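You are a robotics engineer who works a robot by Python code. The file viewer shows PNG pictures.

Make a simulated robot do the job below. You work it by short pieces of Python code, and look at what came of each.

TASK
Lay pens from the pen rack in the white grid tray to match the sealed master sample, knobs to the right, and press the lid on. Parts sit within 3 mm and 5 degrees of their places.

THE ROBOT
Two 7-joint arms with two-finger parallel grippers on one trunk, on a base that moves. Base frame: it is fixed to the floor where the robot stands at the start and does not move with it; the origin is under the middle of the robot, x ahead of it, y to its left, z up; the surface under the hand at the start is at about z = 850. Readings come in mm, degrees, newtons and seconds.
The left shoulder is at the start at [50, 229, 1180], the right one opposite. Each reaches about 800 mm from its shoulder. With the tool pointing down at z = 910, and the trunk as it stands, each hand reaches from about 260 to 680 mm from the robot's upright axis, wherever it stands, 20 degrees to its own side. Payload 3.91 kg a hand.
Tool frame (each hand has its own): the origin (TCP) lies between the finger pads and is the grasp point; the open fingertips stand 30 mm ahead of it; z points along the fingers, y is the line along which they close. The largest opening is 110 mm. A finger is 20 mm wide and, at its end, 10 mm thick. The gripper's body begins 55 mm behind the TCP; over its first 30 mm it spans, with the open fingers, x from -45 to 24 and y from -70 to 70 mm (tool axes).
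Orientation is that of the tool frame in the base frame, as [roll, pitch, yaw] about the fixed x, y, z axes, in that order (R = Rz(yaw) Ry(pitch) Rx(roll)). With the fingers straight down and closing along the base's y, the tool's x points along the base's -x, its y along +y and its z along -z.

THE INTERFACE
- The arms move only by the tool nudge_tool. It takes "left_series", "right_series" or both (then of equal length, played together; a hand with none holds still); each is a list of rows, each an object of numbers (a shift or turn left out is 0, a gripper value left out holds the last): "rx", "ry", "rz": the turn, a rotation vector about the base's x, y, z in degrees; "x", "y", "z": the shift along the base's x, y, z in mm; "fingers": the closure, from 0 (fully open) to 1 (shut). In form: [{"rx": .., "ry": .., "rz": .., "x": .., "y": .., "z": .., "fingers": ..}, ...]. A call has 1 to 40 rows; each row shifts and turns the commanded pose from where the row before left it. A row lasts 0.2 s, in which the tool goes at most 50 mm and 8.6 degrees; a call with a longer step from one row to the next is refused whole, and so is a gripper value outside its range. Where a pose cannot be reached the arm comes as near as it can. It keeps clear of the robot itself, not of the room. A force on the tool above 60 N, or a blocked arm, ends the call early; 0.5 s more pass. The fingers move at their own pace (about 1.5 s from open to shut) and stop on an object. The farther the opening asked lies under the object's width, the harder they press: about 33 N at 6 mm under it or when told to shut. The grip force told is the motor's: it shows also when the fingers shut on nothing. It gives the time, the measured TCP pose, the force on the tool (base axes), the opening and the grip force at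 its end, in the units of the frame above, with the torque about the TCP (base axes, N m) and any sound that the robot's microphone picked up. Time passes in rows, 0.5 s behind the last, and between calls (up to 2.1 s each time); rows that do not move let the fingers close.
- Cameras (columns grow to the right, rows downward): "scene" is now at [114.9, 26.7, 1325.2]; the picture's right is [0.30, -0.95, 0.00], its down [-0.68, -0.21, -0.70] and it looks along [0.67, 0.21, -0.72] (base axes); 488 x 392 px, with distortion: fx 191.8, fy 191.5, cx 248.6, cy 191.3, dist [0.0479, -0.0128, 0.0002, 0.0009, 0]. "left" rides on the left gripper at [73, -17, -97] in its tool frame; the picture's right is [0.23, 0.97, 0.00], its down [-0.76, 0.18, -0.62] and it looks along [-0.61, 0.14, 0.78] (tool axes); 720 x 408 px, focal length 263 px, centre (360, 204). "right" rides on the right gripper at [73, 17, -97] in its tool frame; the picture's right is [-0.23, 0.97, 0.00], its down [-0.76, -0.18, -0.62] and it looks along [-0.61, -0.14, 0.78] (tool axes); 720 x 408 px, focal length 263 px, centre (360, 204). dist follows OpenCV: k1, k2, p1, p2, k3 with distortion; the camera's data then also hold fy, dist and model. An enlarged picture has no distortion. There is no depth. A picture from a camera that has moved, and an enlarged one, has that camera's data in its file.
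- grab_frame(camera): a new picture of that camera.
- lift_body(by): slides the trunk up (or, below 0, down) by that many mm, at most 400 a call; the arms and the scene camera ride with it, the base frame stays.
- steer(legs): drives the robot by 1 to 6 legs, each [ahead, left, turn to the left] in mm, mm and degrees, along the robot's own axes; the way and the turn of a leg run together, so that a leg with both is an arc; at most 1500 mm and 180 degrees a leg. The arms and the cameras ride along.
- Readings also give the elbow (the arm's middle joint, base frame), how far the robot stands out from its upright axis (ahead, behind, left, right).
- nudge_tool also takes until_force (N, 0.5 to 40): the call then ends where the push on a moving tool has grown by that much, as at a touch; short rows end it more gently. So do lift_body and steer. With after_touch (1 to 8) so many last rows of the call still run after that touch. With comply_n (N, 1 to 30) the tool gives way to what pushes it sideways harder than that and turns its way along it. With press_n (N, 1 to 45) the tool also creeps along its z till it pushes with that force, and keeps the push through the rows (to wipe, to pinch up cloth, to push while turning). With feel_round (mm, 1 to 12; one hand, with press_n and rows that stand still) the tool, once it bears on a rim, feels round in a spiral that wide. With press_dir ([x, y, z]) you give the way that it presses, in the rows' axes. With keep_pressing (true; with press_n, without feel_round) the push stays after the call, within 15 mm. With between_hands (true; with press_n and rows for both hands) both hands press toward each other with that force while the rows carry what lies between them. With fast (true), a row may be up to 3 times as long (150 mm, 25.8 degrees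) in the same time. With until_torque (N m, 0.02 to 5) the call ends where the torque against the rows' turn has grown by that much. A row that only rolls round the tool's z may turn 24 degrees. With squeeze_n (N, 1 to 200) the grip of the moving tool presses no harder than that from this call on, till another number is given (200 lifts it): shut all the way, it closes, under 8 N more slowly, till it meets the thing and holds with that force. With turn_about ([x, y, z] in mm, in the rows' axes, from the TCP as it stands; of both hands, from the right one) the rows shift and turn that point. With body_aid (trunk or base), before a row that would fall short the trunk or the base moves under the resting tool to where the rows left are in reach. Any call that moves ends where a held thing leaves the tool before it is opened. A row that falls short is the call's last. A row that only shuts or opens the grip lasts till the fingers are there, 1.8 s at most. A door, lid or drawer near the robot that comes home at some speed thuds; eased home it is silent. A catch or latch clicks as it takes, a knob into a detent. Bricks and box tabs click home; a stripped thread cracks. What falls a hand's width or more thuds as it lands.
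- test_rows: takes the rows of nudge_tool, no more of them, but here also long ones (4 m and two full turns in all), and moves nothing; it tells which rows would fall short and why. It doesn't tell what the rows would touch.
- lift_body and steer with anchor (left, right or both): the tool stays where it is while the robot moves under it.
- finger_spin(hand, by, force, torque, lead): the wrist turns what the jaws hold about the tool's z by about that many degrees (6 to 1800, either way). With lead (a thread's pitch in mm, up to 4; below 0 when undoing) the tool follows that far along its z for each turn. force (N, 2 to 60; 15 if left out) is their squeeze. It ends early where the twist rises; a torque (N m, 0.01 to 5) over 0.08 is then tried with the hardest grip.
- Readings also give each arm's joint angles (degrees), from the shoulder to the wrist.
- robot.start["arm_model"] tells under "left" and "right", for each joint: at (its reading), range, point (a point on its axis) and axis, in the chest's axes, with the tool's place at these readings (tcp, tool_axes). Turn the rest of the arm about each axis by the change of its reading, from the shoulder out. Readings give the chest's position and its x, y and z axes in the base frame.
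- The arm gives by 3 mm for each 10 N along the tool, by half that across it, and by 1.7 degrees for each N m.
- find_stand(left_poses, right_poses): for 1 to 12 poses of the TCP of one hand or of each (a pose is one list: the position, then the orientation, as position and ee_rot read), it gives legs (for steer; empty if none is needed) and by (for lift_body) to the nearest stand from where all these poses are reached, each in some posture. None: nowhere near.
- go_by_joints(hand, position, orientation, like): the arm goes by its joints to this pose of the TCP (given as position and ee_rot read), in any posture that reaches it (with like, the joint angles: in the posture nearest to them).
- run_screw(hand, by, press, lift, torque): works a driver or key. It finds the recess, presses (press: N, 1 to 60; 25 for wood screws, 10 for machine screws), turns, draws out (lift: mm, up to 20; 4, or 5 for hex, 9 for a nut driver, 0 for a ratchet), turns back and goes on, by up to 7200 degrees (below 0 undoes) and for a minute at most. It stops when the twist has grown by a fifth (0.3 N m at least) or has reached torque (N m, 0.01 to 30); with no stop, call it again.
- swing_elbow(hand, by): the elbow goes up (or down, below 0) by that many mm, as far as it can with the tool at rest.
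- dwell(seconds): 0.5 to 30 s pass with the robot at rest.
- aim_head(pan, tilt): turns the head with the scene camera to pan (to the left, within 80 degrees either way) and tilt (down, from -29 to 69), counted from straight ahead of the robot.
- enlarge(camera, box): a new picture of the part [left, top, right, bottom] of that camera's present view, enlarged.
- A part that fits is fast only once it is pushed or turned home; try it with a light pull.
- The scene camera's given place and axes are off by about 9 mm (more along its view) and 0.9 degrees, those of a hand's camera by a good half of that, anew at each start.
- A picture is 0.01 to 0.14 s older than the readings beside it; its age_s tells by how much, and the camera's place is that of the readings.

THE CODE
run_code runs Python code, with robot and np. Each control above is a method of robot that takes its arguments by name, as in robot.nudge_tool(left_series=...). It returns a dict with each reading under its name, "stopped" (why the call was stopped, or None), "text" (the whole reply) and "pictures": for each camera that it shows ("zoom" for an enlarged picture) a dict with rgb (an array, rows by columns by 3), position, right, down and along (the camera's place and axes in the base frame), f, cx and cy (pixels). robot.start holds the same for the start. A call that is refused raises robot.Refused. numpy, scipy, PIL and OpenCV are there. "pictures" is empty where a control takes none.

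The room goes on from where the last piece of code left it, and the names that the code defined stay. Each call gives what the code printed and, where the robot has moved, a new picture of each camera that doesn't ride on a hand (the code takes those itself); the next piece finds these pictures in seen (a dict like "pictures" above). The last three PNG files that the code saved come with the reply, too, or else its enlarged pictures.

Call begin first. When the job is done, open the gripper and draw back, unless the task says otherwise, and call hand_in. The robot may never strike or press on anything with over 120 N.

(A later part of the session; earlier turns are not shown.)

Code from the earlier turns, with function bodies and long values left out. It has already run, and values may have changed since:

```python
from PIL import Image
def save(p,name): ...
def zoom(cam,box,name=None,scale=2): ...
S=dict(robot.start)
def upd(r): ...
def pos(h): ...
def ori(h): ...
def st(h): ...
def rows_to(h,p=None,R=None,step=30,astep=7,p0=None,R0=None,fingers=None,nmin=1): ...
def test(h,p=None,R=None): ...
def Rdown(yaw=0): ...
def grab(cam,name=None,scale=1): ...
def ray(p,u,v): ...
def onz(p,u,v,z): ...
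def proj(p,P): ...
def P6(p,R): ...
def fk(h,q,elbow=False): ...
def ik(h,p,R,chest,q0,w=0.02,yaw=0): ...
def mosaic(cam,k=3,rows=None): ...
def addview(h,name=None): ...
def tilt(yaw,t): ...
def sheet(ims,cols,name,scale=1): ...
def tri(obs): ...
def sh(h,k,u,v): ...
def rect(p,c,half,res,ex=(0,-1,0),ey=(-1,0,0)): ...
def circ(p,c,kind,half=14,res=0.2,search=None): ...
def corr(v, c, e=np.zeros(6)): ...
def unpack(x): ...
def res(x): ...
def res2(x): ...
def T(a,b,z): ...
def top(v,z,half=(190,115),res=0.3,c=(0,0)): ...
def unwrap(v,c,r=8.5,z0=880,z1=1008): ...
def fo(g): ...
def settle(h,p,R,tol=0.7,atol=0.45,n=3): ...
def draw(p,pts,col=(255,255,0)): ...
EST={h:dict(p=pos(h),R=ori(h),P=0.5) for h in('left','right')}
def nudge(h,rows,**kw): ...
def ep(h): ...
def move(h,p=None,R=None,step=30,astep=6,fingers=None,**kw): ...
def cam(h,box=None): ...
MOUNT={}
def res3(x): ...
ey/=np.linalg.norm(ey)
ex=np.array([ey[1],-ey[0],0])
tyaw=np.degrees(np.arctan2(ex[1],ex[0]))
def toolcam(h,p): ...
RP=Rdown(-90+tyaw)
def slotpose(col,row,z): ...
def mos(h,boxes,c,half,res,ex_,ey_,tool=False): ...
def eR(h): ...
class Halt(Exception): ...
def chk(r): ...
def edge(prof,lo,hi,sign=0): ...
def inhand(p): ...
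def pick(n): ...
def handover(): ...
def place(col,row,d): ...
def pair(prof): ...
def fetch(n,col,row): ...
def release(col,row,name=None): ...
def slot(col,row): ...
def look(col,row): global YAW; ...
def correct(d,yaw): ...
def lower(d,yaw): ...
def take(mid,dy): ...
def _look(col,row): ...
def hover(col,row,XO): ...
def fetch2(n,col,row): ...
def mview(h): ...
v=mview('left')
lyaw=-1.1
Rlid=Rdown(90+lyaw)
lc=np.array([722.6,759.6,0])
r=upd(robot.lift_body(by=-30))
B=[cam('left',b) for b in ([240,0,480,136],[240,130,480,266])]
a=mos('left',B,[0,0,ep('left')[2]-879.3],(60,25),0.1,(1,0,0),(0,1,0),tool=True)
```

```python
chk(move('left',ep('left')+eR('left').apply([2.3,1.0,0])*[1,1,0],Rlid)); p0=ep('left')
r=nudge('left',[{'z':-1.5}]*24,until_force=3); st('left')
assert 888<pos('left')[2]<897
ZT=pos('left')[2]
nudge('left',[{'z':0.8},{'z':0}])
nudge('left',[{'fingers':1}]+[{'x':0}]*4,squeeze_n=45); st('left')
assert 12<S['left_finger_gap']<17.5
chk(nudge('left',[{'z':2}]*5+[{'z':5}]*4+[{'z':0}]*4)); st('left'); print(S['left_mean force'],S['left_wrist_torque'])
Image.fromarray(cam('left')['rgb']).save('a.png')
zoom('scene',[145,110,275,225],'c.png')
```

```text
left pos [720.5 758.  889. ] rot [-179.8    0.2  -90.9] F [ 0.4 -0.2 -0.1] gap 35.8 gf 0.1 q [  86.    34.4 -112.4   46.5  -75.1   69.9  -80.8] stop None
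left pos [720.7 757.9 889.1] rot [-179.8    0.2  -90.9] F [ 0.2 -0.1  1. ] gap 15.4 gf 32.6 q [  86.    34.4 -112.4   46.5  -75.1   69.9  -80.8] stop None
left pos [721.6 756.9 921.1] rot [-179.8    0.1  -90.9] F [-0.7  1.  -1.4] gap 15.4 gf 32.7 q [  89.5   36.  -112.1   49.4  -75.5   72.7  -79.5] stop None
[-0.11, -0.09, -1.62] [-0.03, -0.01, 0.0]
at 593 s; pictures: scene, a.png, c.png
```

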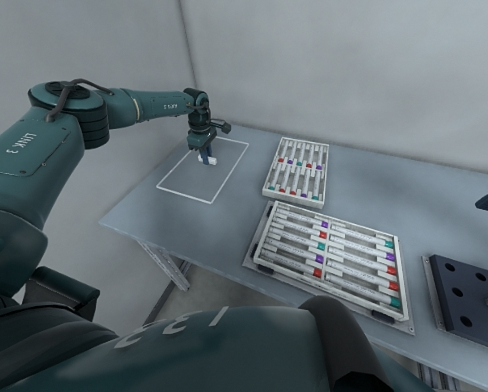

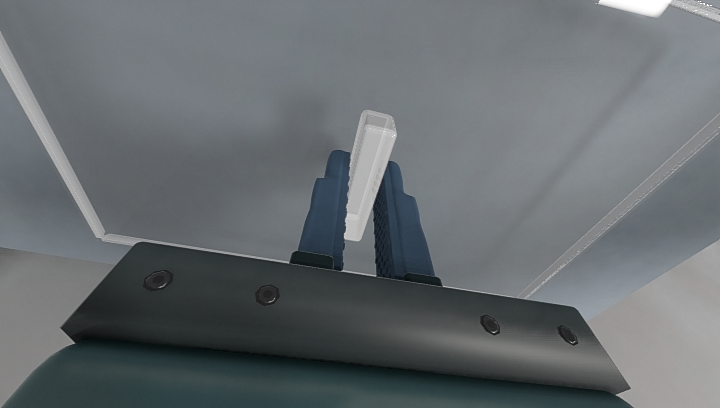

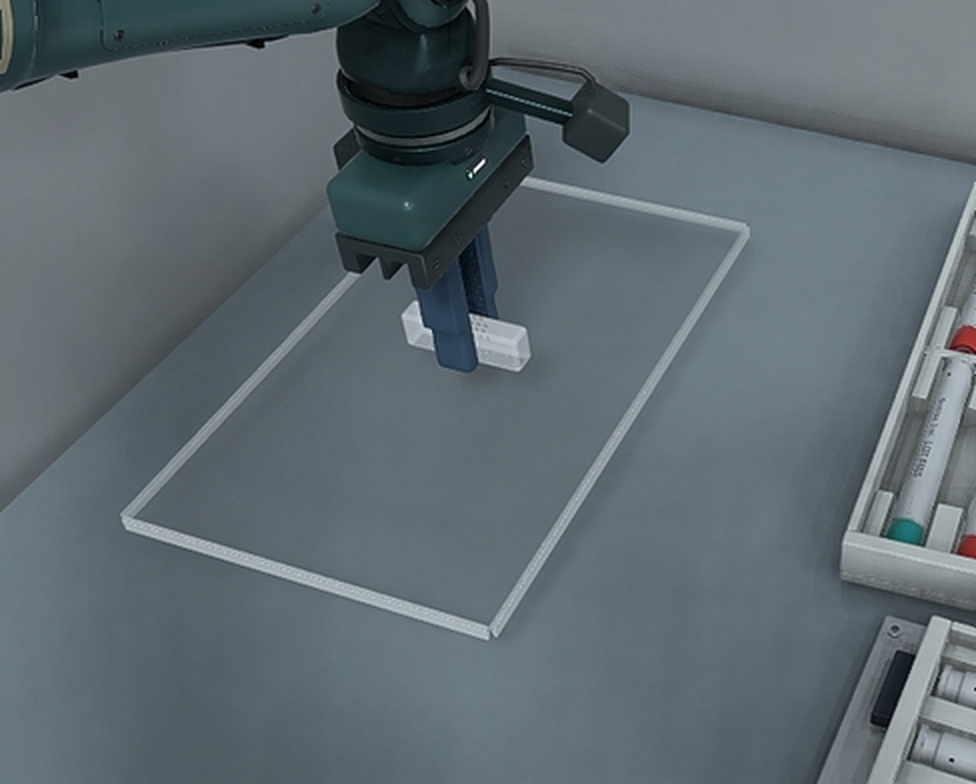

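```python
st('right')
chk(move('right',[470,40,1150],RP))
chk(move('left',ep('left')*[1,1,0]+[0,0,1000],Rlid,step=12))
RC=Rdown(tyaw)
chk(move('left',[560,560,1000],RC,step=14,astep=4)); st('left')
r=upd(robot.steer(legs=[[-10,-180,0]])); print(r['stopped'],S['robot x, y, heading'],S['stands out'])
for h in EST: EST[h].update(p=pos(h),P=0.5)
upd(robot.aim_head(pan=8,tilt=50))
chk(move('left',T(0,0,1000),RC,step=14)); chk(move('left',T(0,0,945),RC,step=8,until_force=3)); st('left')
vv=mosaic('left',3,3); vv=toolcam('left',vv)
a=rect(vv,[0,0,33],(185,120),0.25,ex=(0,-1,0),ey=(1,0,0)); Image.fromarray(a).save('a.png')
```

```text
right pos [ 491.   168.4 1149.9] rot [-179.6    0.1   87.5] F [ 0.3 -0.4  0.2] gap 41.6 gf 0.0 q [102.3  57.1 -77.3 117.8 -72.5 107.2 -23.6] stop None
left pos [ 560.6  560.4 1000.5] rot [179.7  -0.1 177.6] F [ 0.6  0.6 -1.6] gap 15.4 gf 33.0 q [ 104.3   40.3 -110.1  107.2  -82.7   76.8 -118. ] stop None
None [111.4, 223.5, -0.4] [484.0, 295.0, 483.0, 593.0]
left pos [520.8 315.6 946.1] rot [-179.5    0.1  177.6] F [-1.  -0.8 -1.2] gap 15.4 gf 32.6 q [  98.4   30.  -112.1  108.6  -88.7   70.4 -105.1] stop None
at 610 s; pictures: scene, a.png
```

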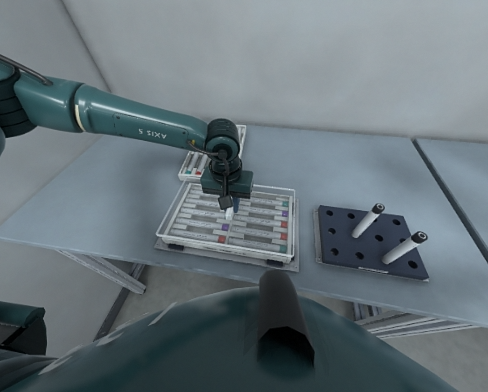

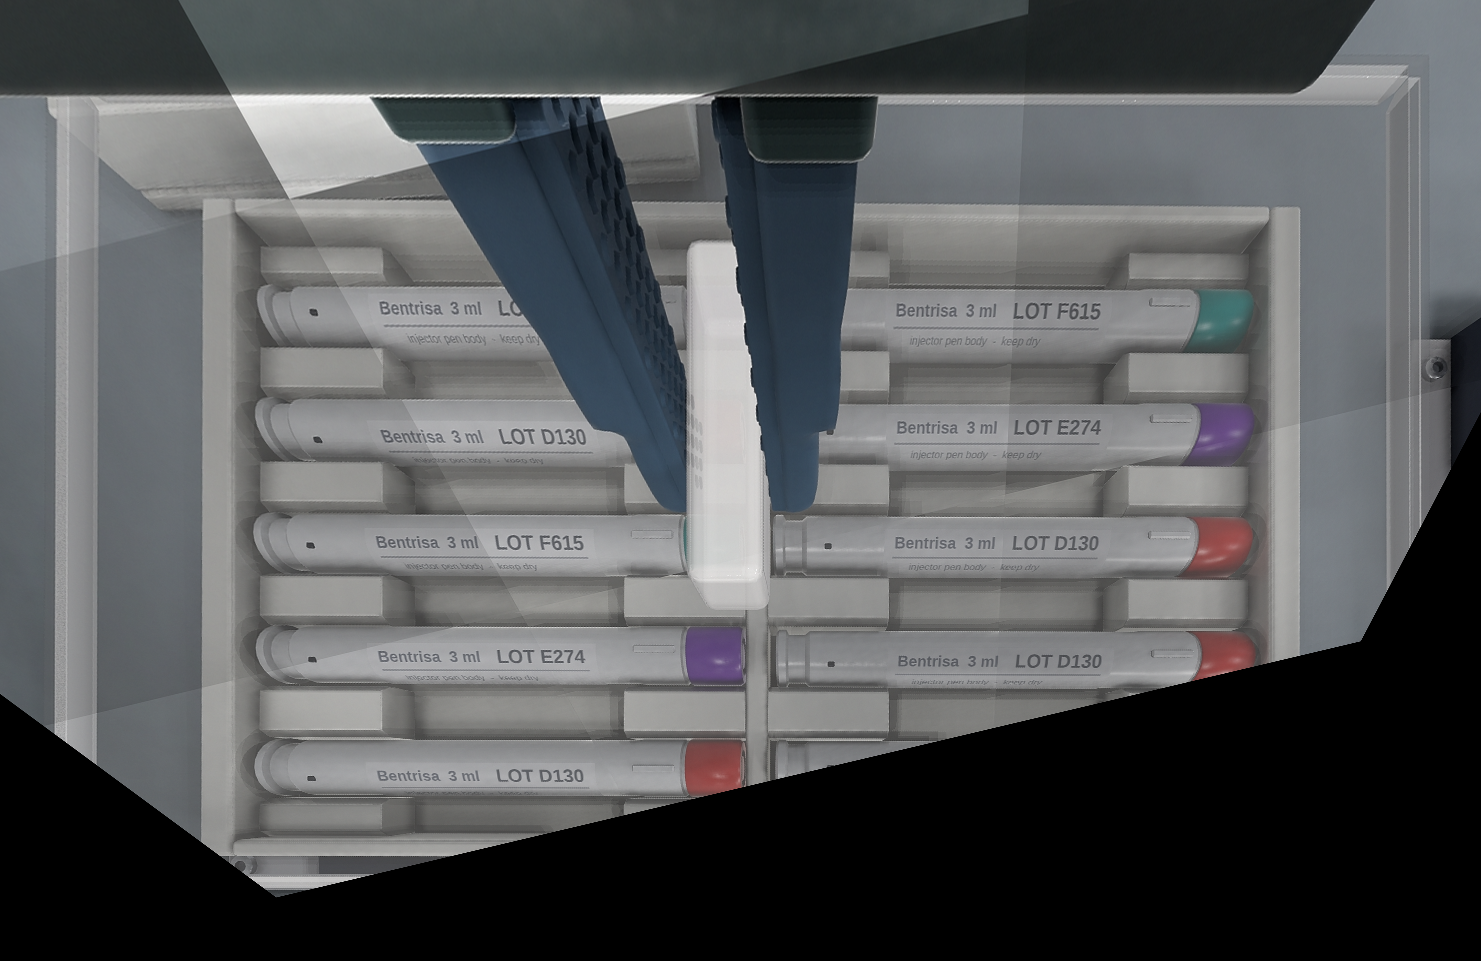

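```python
chk(move('left',T(0.3,0.3,928),RC,step=3,until_force=3)); nudge('left',[{'x':0}]*2); st('left'); print(ep('left'),T(0,0,0))
def lidview():
    v=mview3('left'); ims=[]
    for a,b in [(-98,165),(-40,165),(40,165),(-98,120),(98,-165),(40,-165),(-20,-165),(98,-140)]:
        im=rect(v,T(a,b,885.3),16,0.1,ex=-ey,ey=-ex); im[160,::8]=(255,0,0); im[::8,160]=(255,0,0); ims.append(im)
    return v,ims
def mview3(h):
    p=mosaic(h,3,3); tp,tR=ep(h),eR(h); M=MOUNT[h]
    p['position']=tp+tR.apply(M['position'])
    for k in('right','down','along'): p[k]=tR.apply(M[k])
    p['tp']=tp;p['tR']=tR; return p
v,ims=lidview(); sheet(ims,4,'a.png')
Image.fromarray(top(v,885.3,res=0.25,half=(185,115))).save('b.png')
zoom('scene',[145,170,310,280],'c.png',scale=2.5)
```

```text
left pos [519.8 313.4 928.1] rot [179.9   0.  177.6] F [-0.3  0.  -1.5] gap 15.4 gf 32.9 q [  96.4   28.8 -113.1  107.4  -90.5   69.4 -104.6] stop None
[521.32 313.99 928.03] [521.55 313.93   0.  ]
at 612 s; pictures: scene, a.png, b.png, c.png
```

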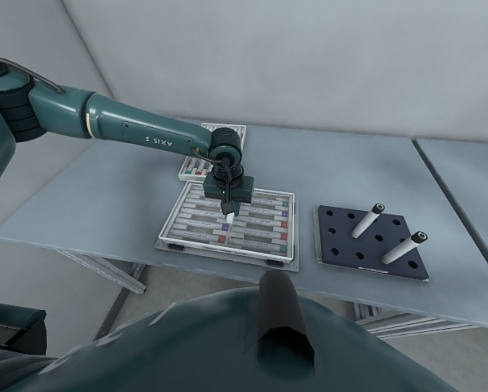

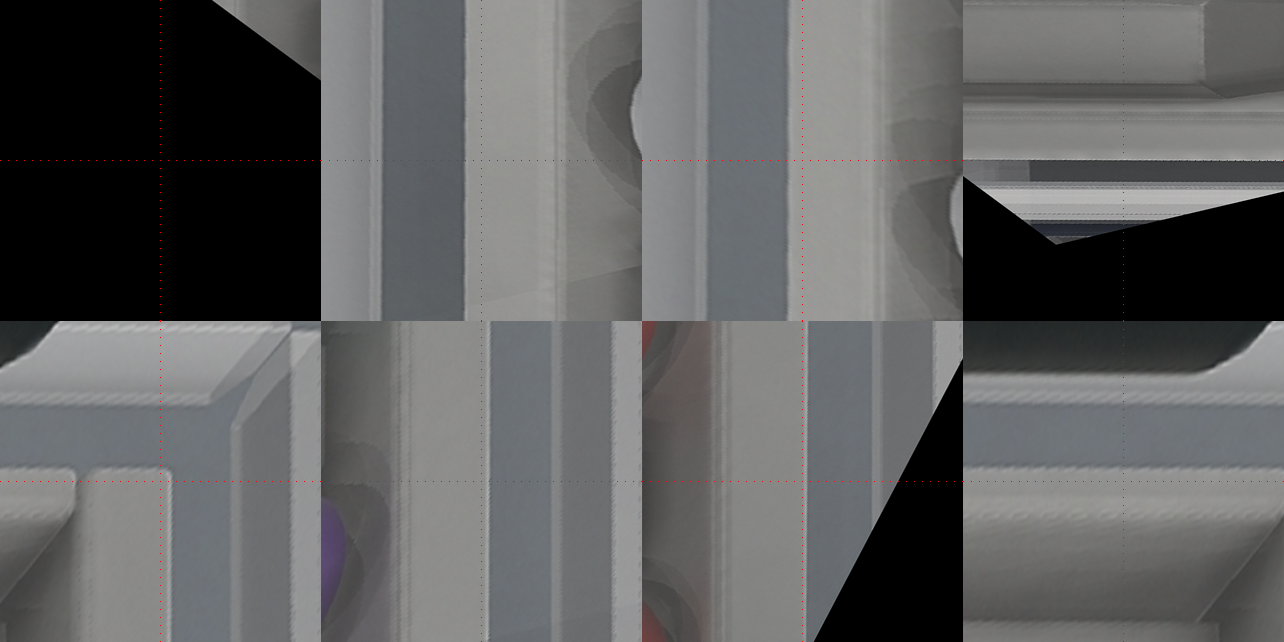

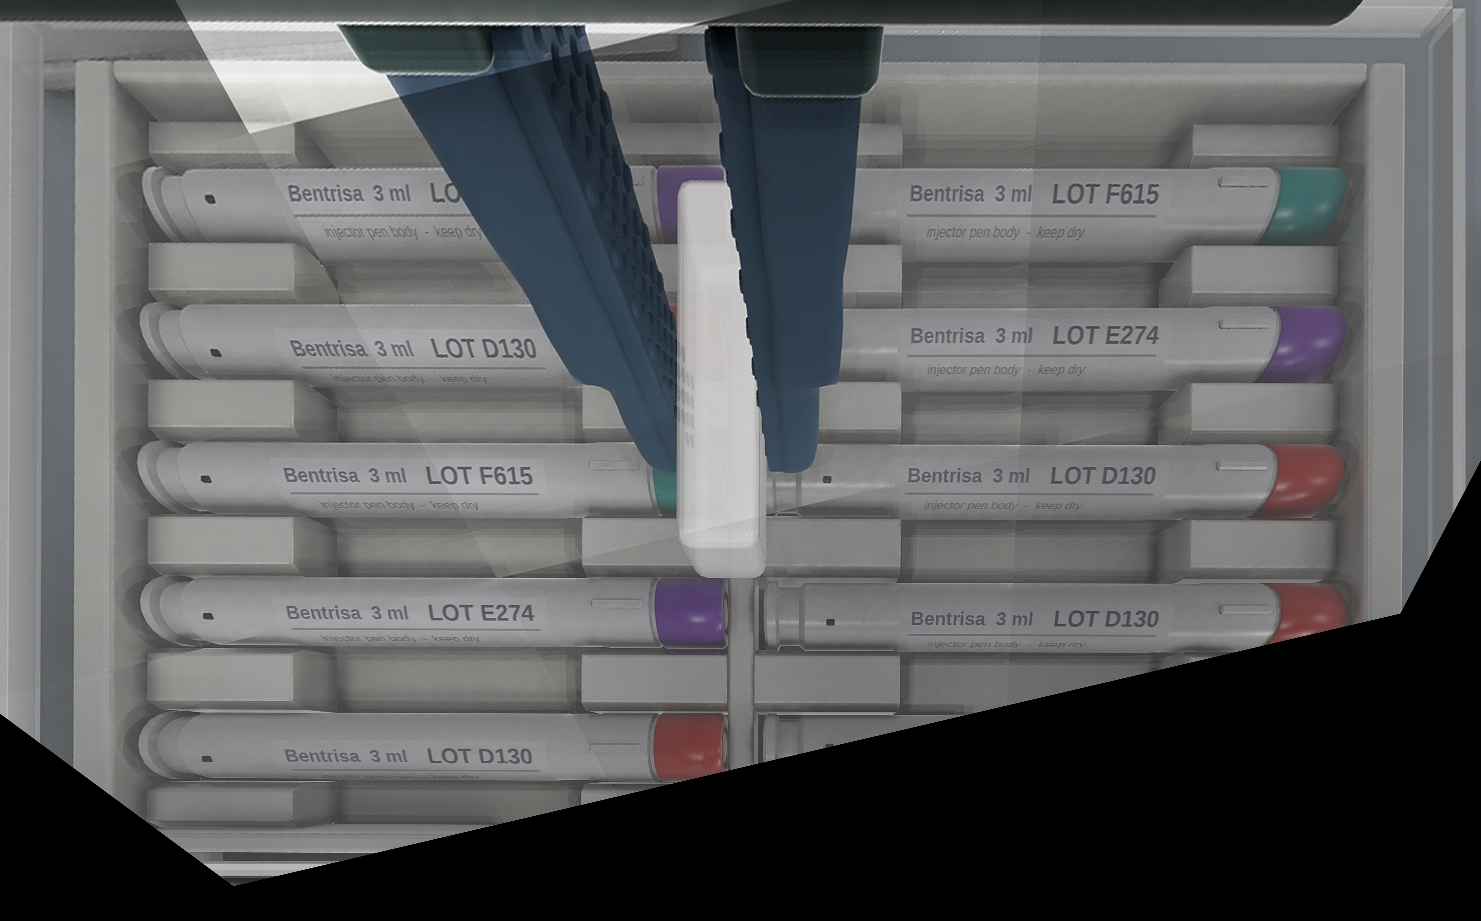

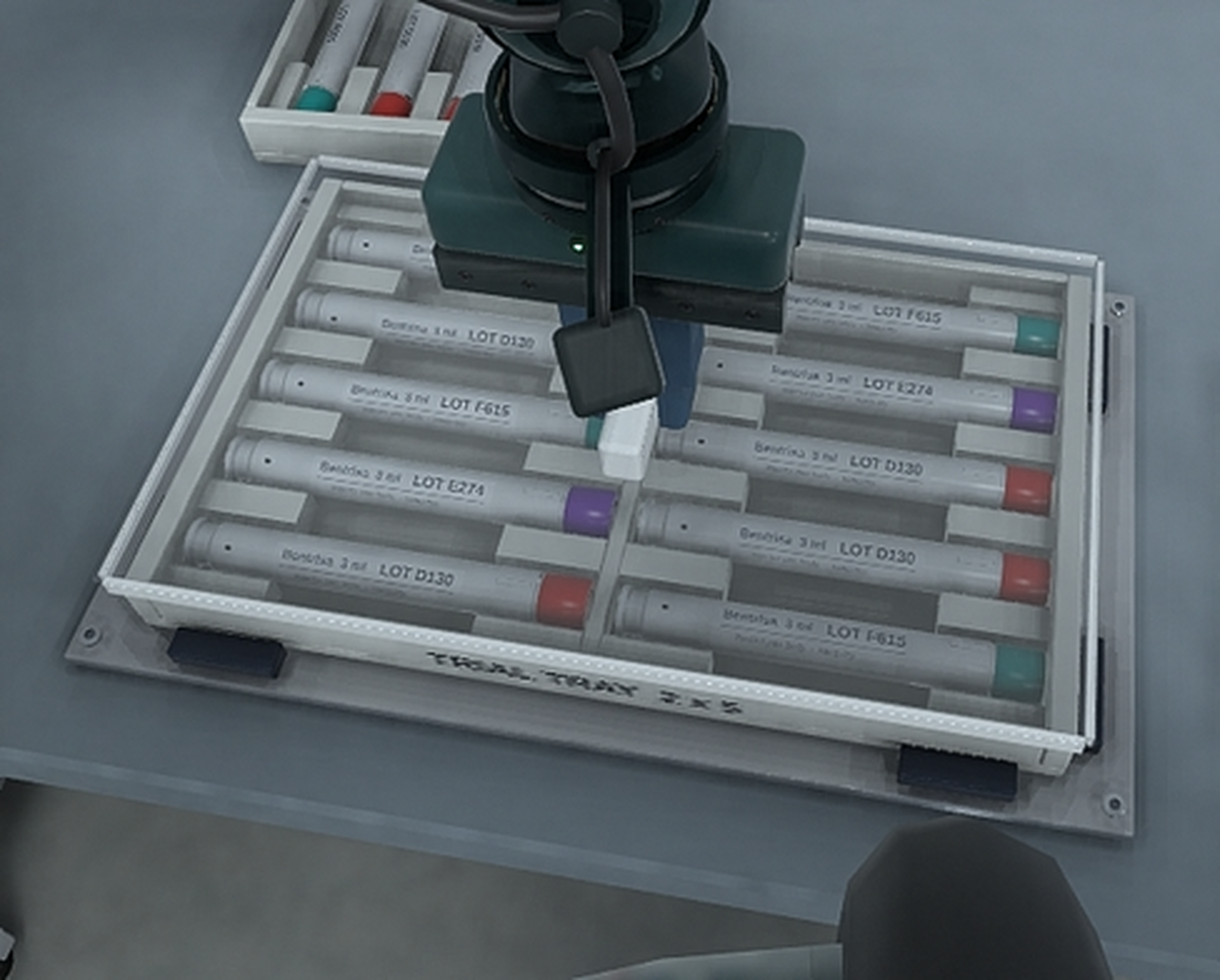

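```python
chk(nudge('left',[{'x':0.3,'y':-0.1,'z':-2}]*2,until_force=3)); nudge('left',[{'x':0}]*2); st('left')
def lidview():
    v=mview3('left'); ims=[]
    for a,b in [(-50,165),(60,165),(98,150),(-98,120),(98,-165),(30,-165),(-25,-165),(98,-140)]:
        im=rect(v,T(a,b,885.3),10,0.07,ex=-ey,ey=-ex); im[143,::8]=(255,0,0); im[::8,143]=(255,0,0); ims.append(im)
    return v,ims
v,ims=lidview(); sheet(ims,4,'a.png')
```

```text
left pos [522.9 313.7 923.7] rot [179.9   0.  177.5] F [ 0.3 -1.3 -1.9] gap 15.4 gf 32.7 q [  96.    28.7 -113.3  107.   -90.8   69.1 -104.8] stop None
at 613 s; pictures: scene, a.png
```

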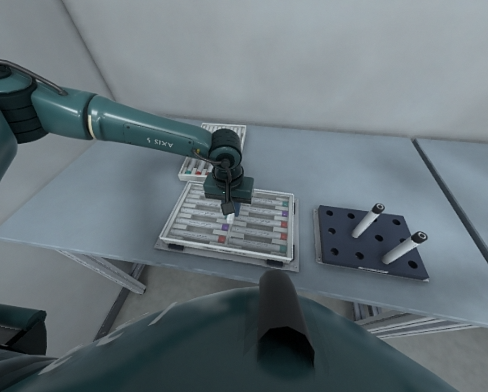

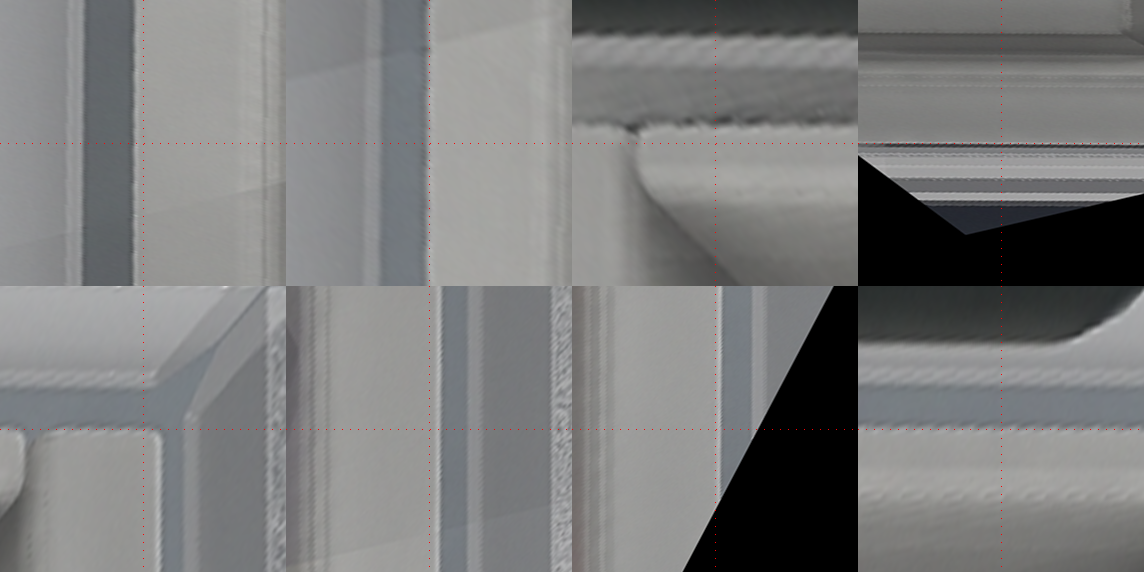

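```python
chk(nudge('left',[{'x':-0.4,'z':-0.5},{'z':0}]))
r=nudge('left',[{'z':-0.6}]*20,until_force=6); st('left'); print(S['left_wrist_torque'],[l for l in S['text'].split('\n') if 'heard' in l])
v,ims=lidview(); sheet(ims,4,'a.png')
zoom('scene',[145,170,310,280],'c.png',scale=2.5)
```

```text
STOPPED: stopped in row 14 (left hand): the force on the tool changed by as much as was asked; the commanded pose now lies on the row's line, as far along as the tool got
left pos [521.4 312.6 917.5] rot [180.    0.2 177.6] F [-0.8  0.4  0.3] gap 15.4 gf 32.5 q [  95.3   28.6 -113.6  106.9  -91.8   68.4 -104.5] stop stopped in row 14 (left hand): the force on the tool changed by as much as was asked; the commanded pose now lies on the row's line, as far along as the tool got
[-0.07, -0.07, 0.0] []
at 617 s; pictures: scene, a.png, c.png
```

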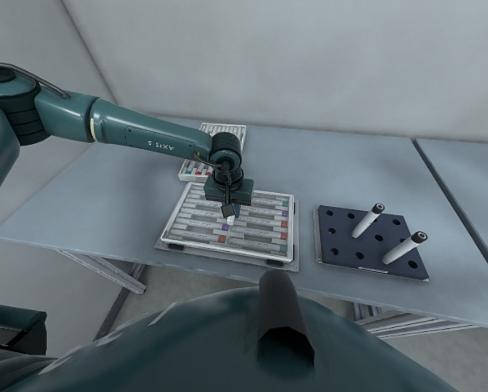

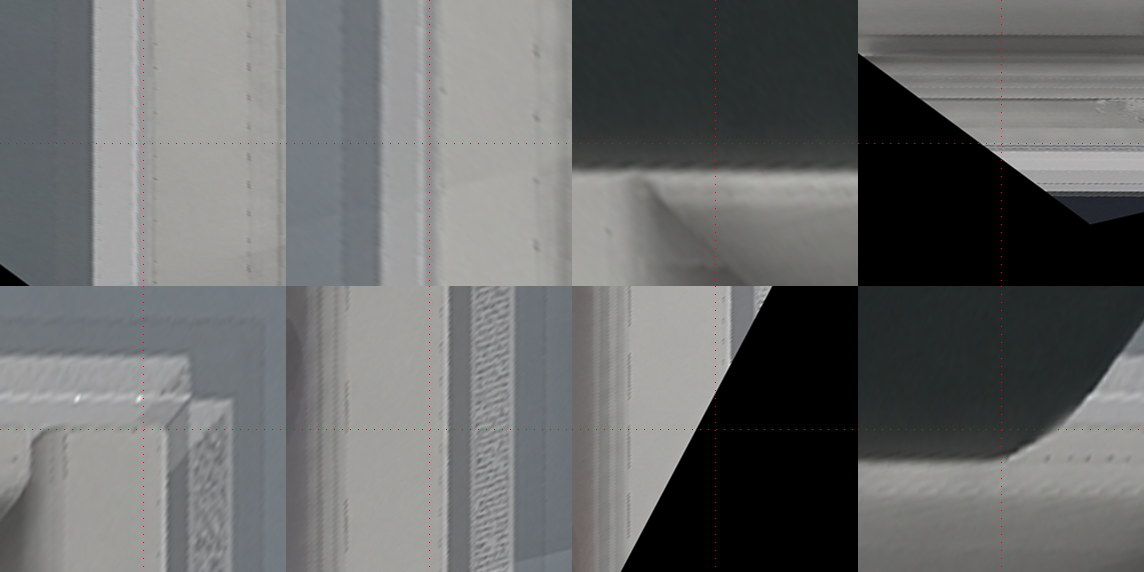

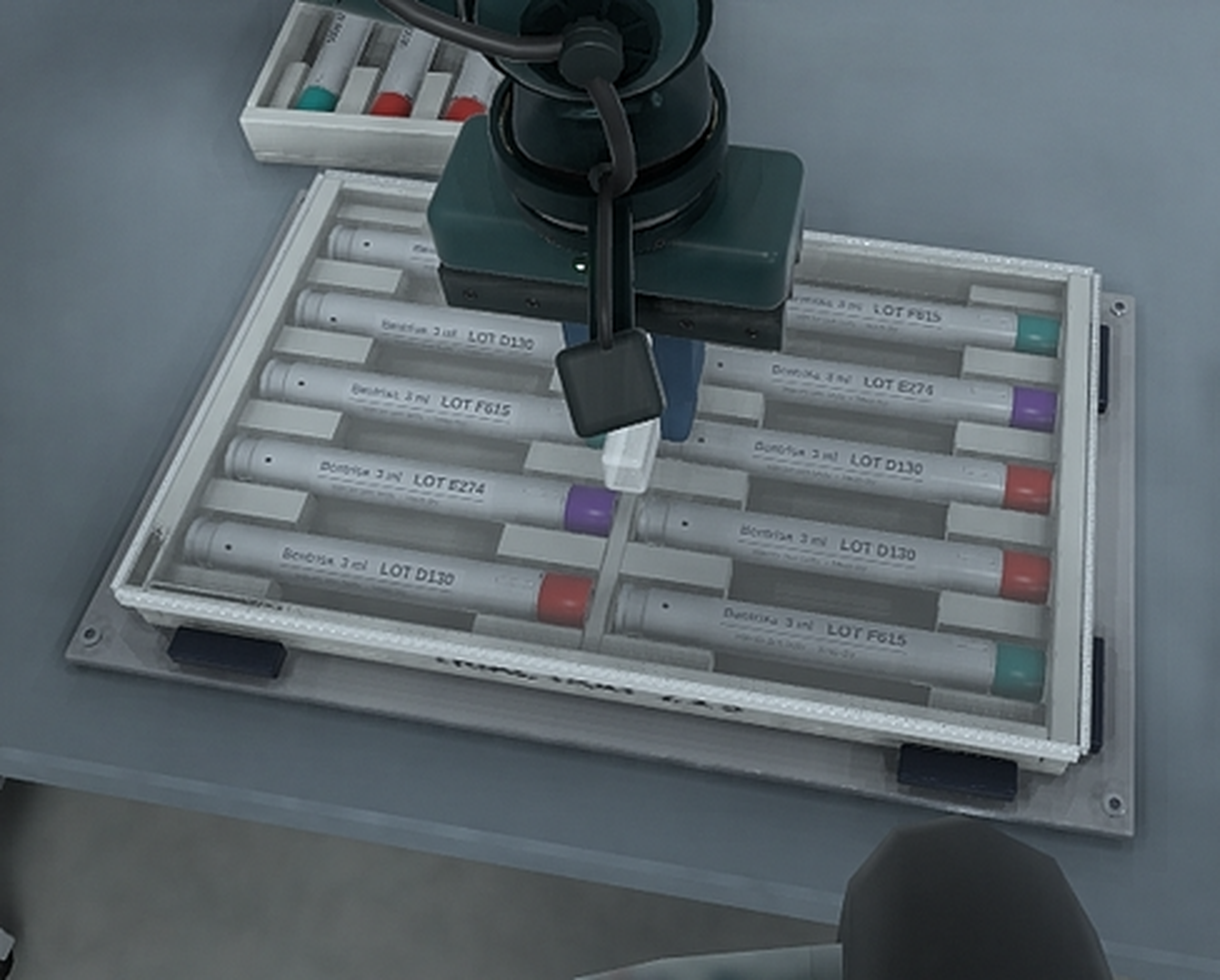

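```python
def heard(): return [l for l in S['text'].split('\n') if 'heard' in l or 'press' in l]
for F in (15,30):
    r=nudge('left',[{'z':0}]*12,press_n=F); st('left'); print(F,S.get('left_mean force'),S['left_wrist_torque'],heard())
v,ims=lidview(); sheet(ims,4,'a.png')
zoom('scene',[145,170,310,280],'c.png',scale=2.5)
```

```text
(off by [ 0.1 -0.1  0. ] )
left pos [521.5 312.5 917.5] rot [180.    0.2 177.6] F [-2.5  0.9 15.2] gap 15.4 gf 32.7 q [  95.1   28.6 -113.5  106.6  -91.8   68.5 -104.7] stop None
15 [-1.17, 0.61, 12.18] [0.01, 0.07, -0.01] []
  (off by [0. 0. 0.] )
left pos [521.5 312.5 917.5] rot [180.    0.2 177.6] F [-3.5  3.3 26.9] gap 15.4 gf 33.0 q [  95.    28.6 -113.5  106.4  -91.8   68.6 -104.8] stop None
30 [-3.07, 3.58, 27.42] [0.01, 0.23, -0.03] ['heard: snap']
at 622 s; pictures: scene, a.png, c.png
```

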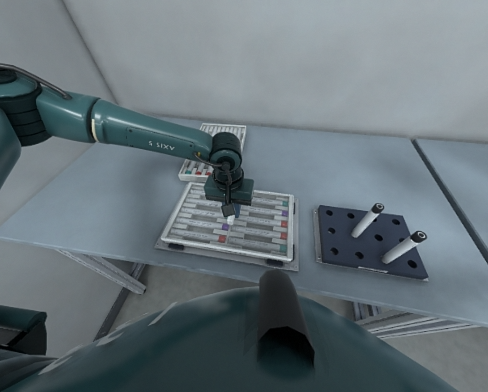

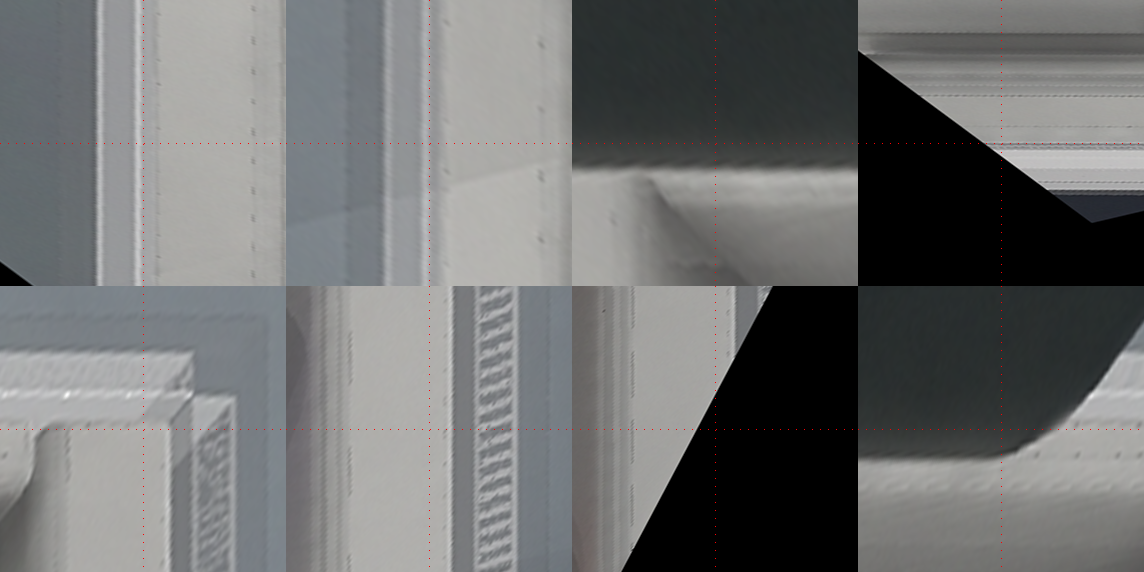

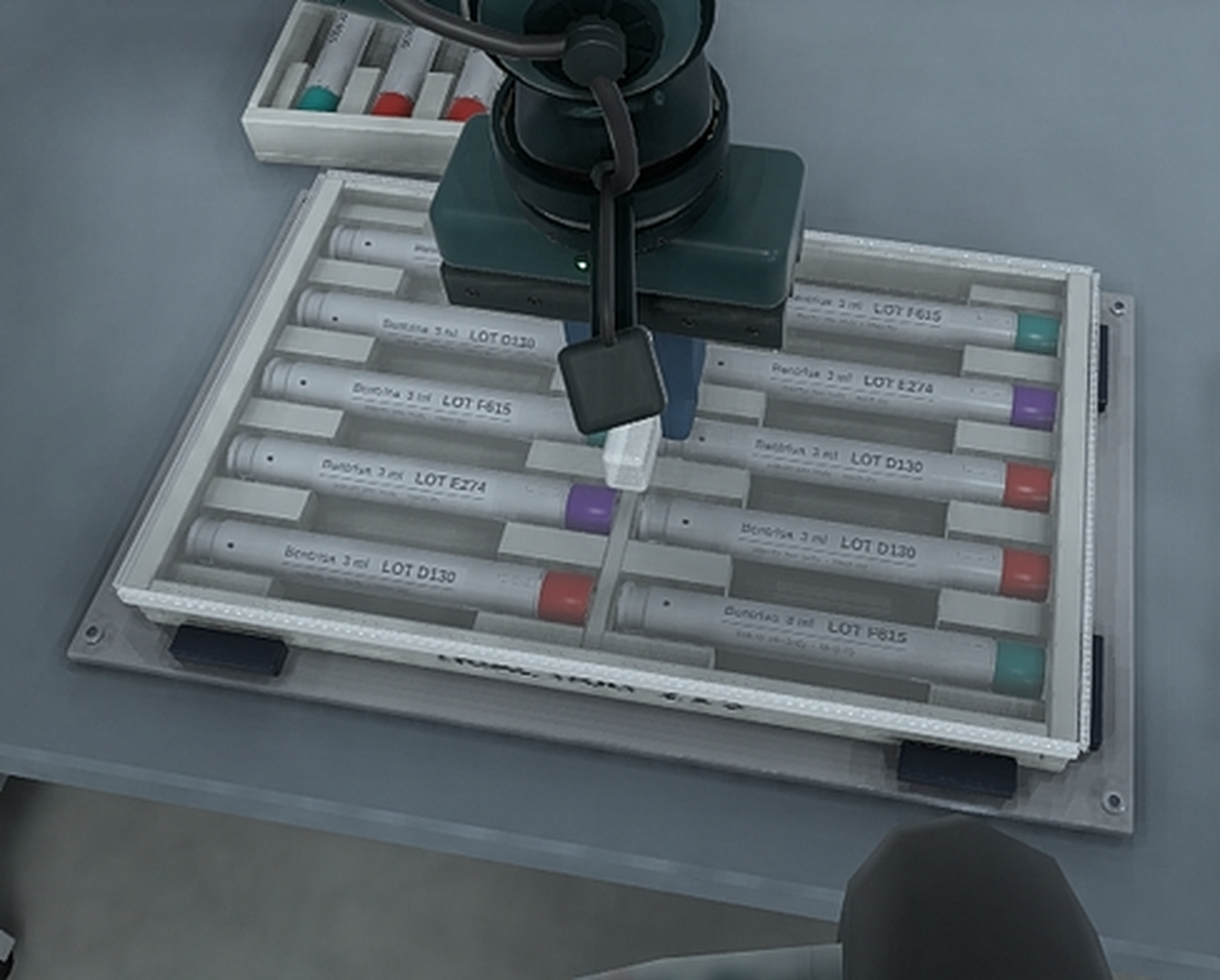

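```python
def fz():
    upd(robot.dwell(seconds=1.0)); return S.get('left_mean force',S['left_force'])
print(fz(),pos('left'))
for i in range(30):
    f=fz()[2]
    if f<-3.0: break
    step=min(2.0,max(0.3,(f+1.5)*0.15))
    upd(robot.nudge_tool(left_series=[{'z':float(step)},{'z':0}]))
    print(round(f,1),round(step,2),pos('left')[2],heard())
    if f<-0.8 and i>0 and pos('left')[2]>920: print('lid lifts'); break
print(fz(),pos('left'))
r=nudge('left',[{'z':0}]*15,press_n=33); print(S.get('left_mean force'),pos('left'),heard())
```

```text
[-3.07, 3.64, 27.72] [521.5 312.5 917.5]
27.5 2.0 917.5 []
23.3 2.0 917.5 []
18.9 2.0 917.5 []
14.6 2.0 917.6 []
12.9 2.0 917.6 []
8.6 1.51 917.6 []
4.3 0.87 917.6 []
2.6 0.62 917.6 []
-0.0 0.3 917.6 []
-0.1 0.3 917.6 []
-0.2 0.3 917.6 []
-0.3 0.3 917.6 []
[-0.38, 0.03, -3.15] [521.4 312.8 917.6]
  (off by [-0.1  0.1  0. ] )
[-4.28, 5.83, 28.31] [521.4 312.6 917.5] []
at 647 s; pictures: scene
```

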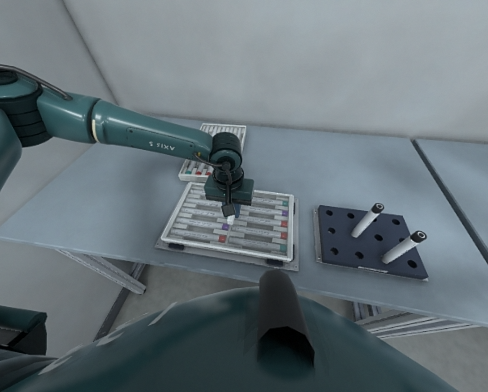

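```python
for i in range(15):
    f=fz()[2]
    if f<2.0: break
    upd(robot.nudge_tool(left_series=[{'z':float(min(3.0,max(0.3,f*0.25)))},{'z':0}]))
print(f,pos('left'))
nudge('left',[{'fingers':fo(45)}]+[{'x':0}]*3); st('left'); print(heard())
EST['left'].update(p=pos('left'),P=0.5)
chk(nudge('left',[{'z':5}]*4+[{'z':15}]*4,until_force=5))
chk(move('left',[560,330,1110],tilt(0,25),fingers=0)); nudge('left',[{'x':0}]*4); st('left')
v2=mview('left'); Image.fromarray(top(v2,885.3,res=0.3)).save('a.png')
chk(move('left',[450,480,1150],Rdown(0)))
nudge('right',[{'fingers':0}]+[{'x':0}]*2); st('left'); st('right'); print(heard())
zoom('scene',[140,110,440,300],'b.png',scale=2.5)
zoom('scene',[145,170,310,280],'c.png',scale=2.5)
```

```text
1.53 [521.4 312.9 917.6]
left pos [521.4 312.9 917.6] rot [180.    0.2 177.6] F [-0.6 -0.1  0. ] gap 45.3 gf 0.1 q [  94.8   28.9 -113.   106.9  -92.2   69.  -104.4] stop None
[]
left pos [ 559.2  330.5 1108.9] rot [ 179.4  -25.2 -179.8] F [0.  0.3 0.6] gap 109.8 gf 0.1 q [ 105.5   23.8  -99.5   77.7  -55.2  105.3 -124.2] stop None
left pos [ 451.   479.1 1149.3] rot [-179.9   -0.2  180. ] F [0.5 0.3 0.7] gap 109.8 gf 0.0 q [ 121.8   65.6  -96.8  123.9  -66.4  101.1 -119.9] stop None
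right pos [ 461.3 -139.3 1149. ] rot [179.9  -0.2  87.5] F [ 0.1 -0.4  0.4] gap 109.8 gf 0.1 q [ 99.1  77.8 -72.3 116.1 -75.7 112.5 -46.3] stop None
[]
at 670 s; pictures: scene, a.png, b.png, c.png
```

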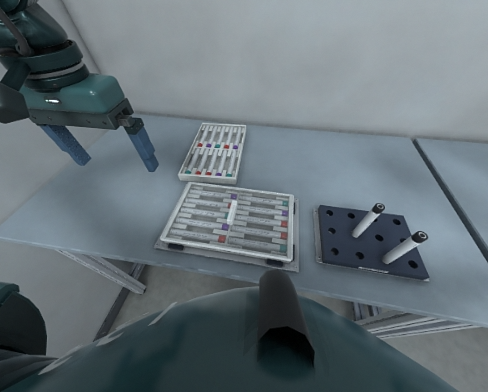

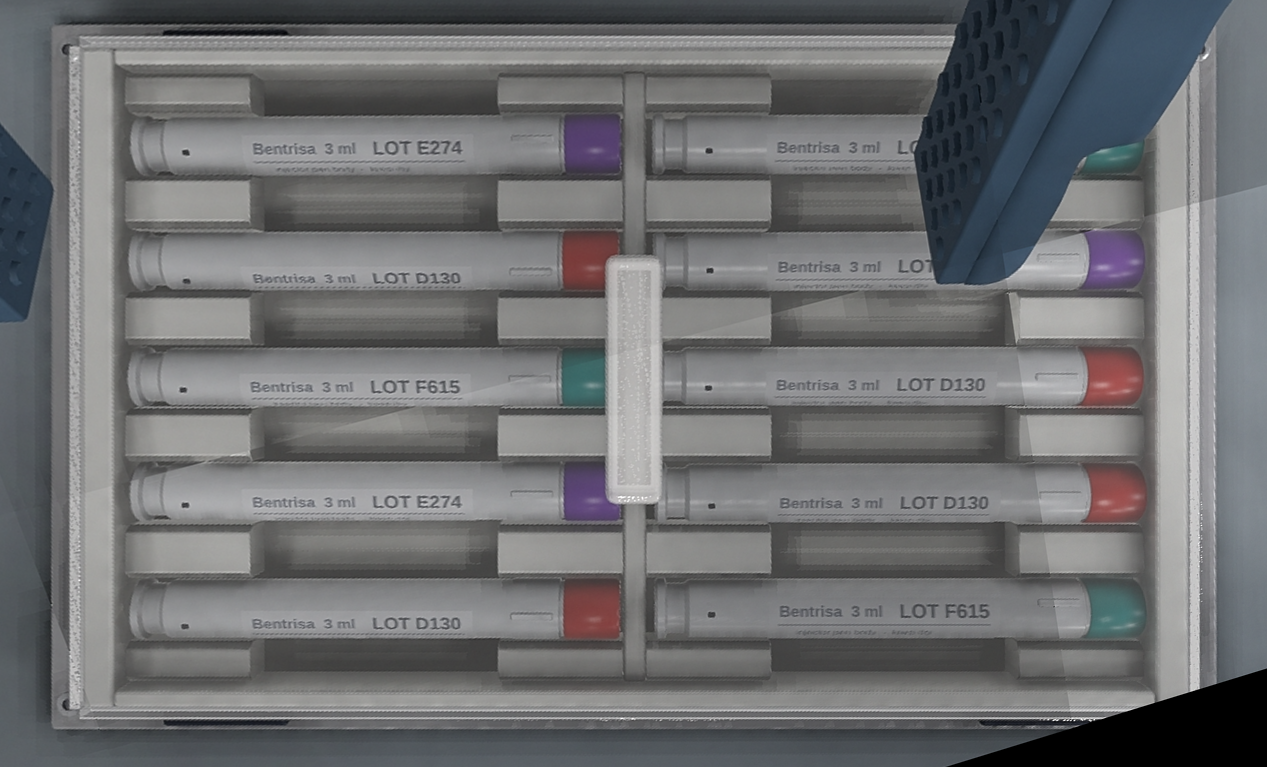

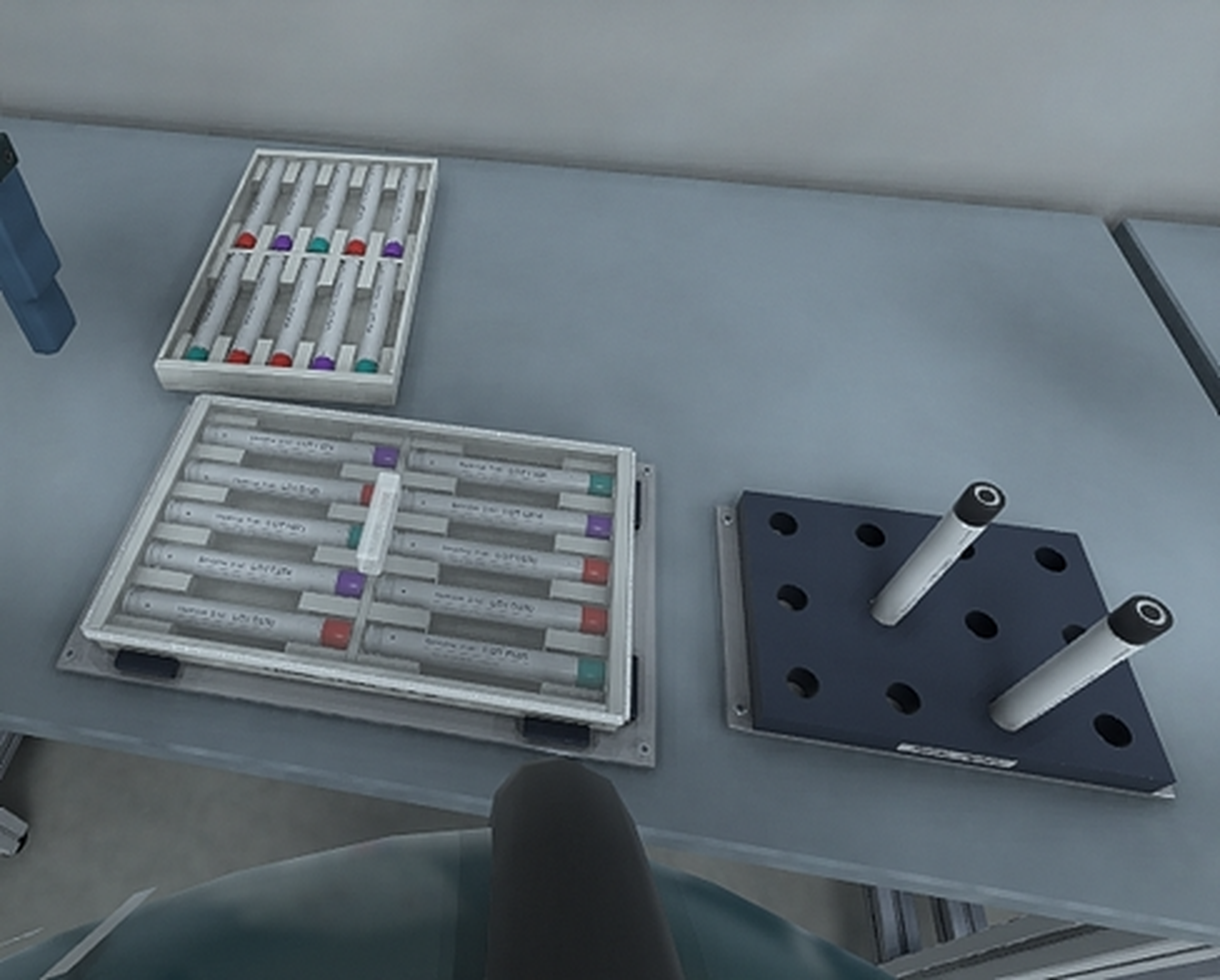

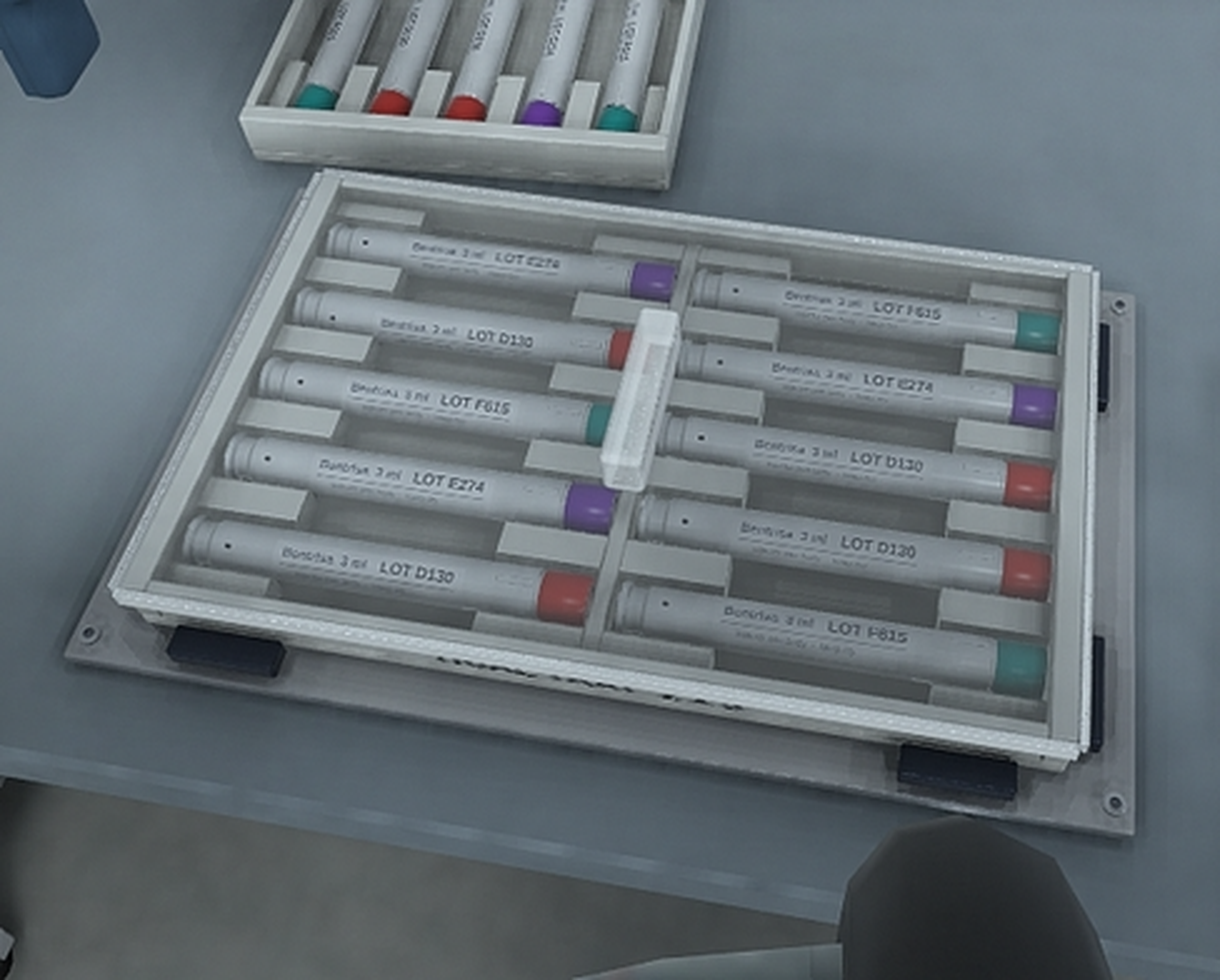

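Request:
hand_in()

```text
Handed in.
```

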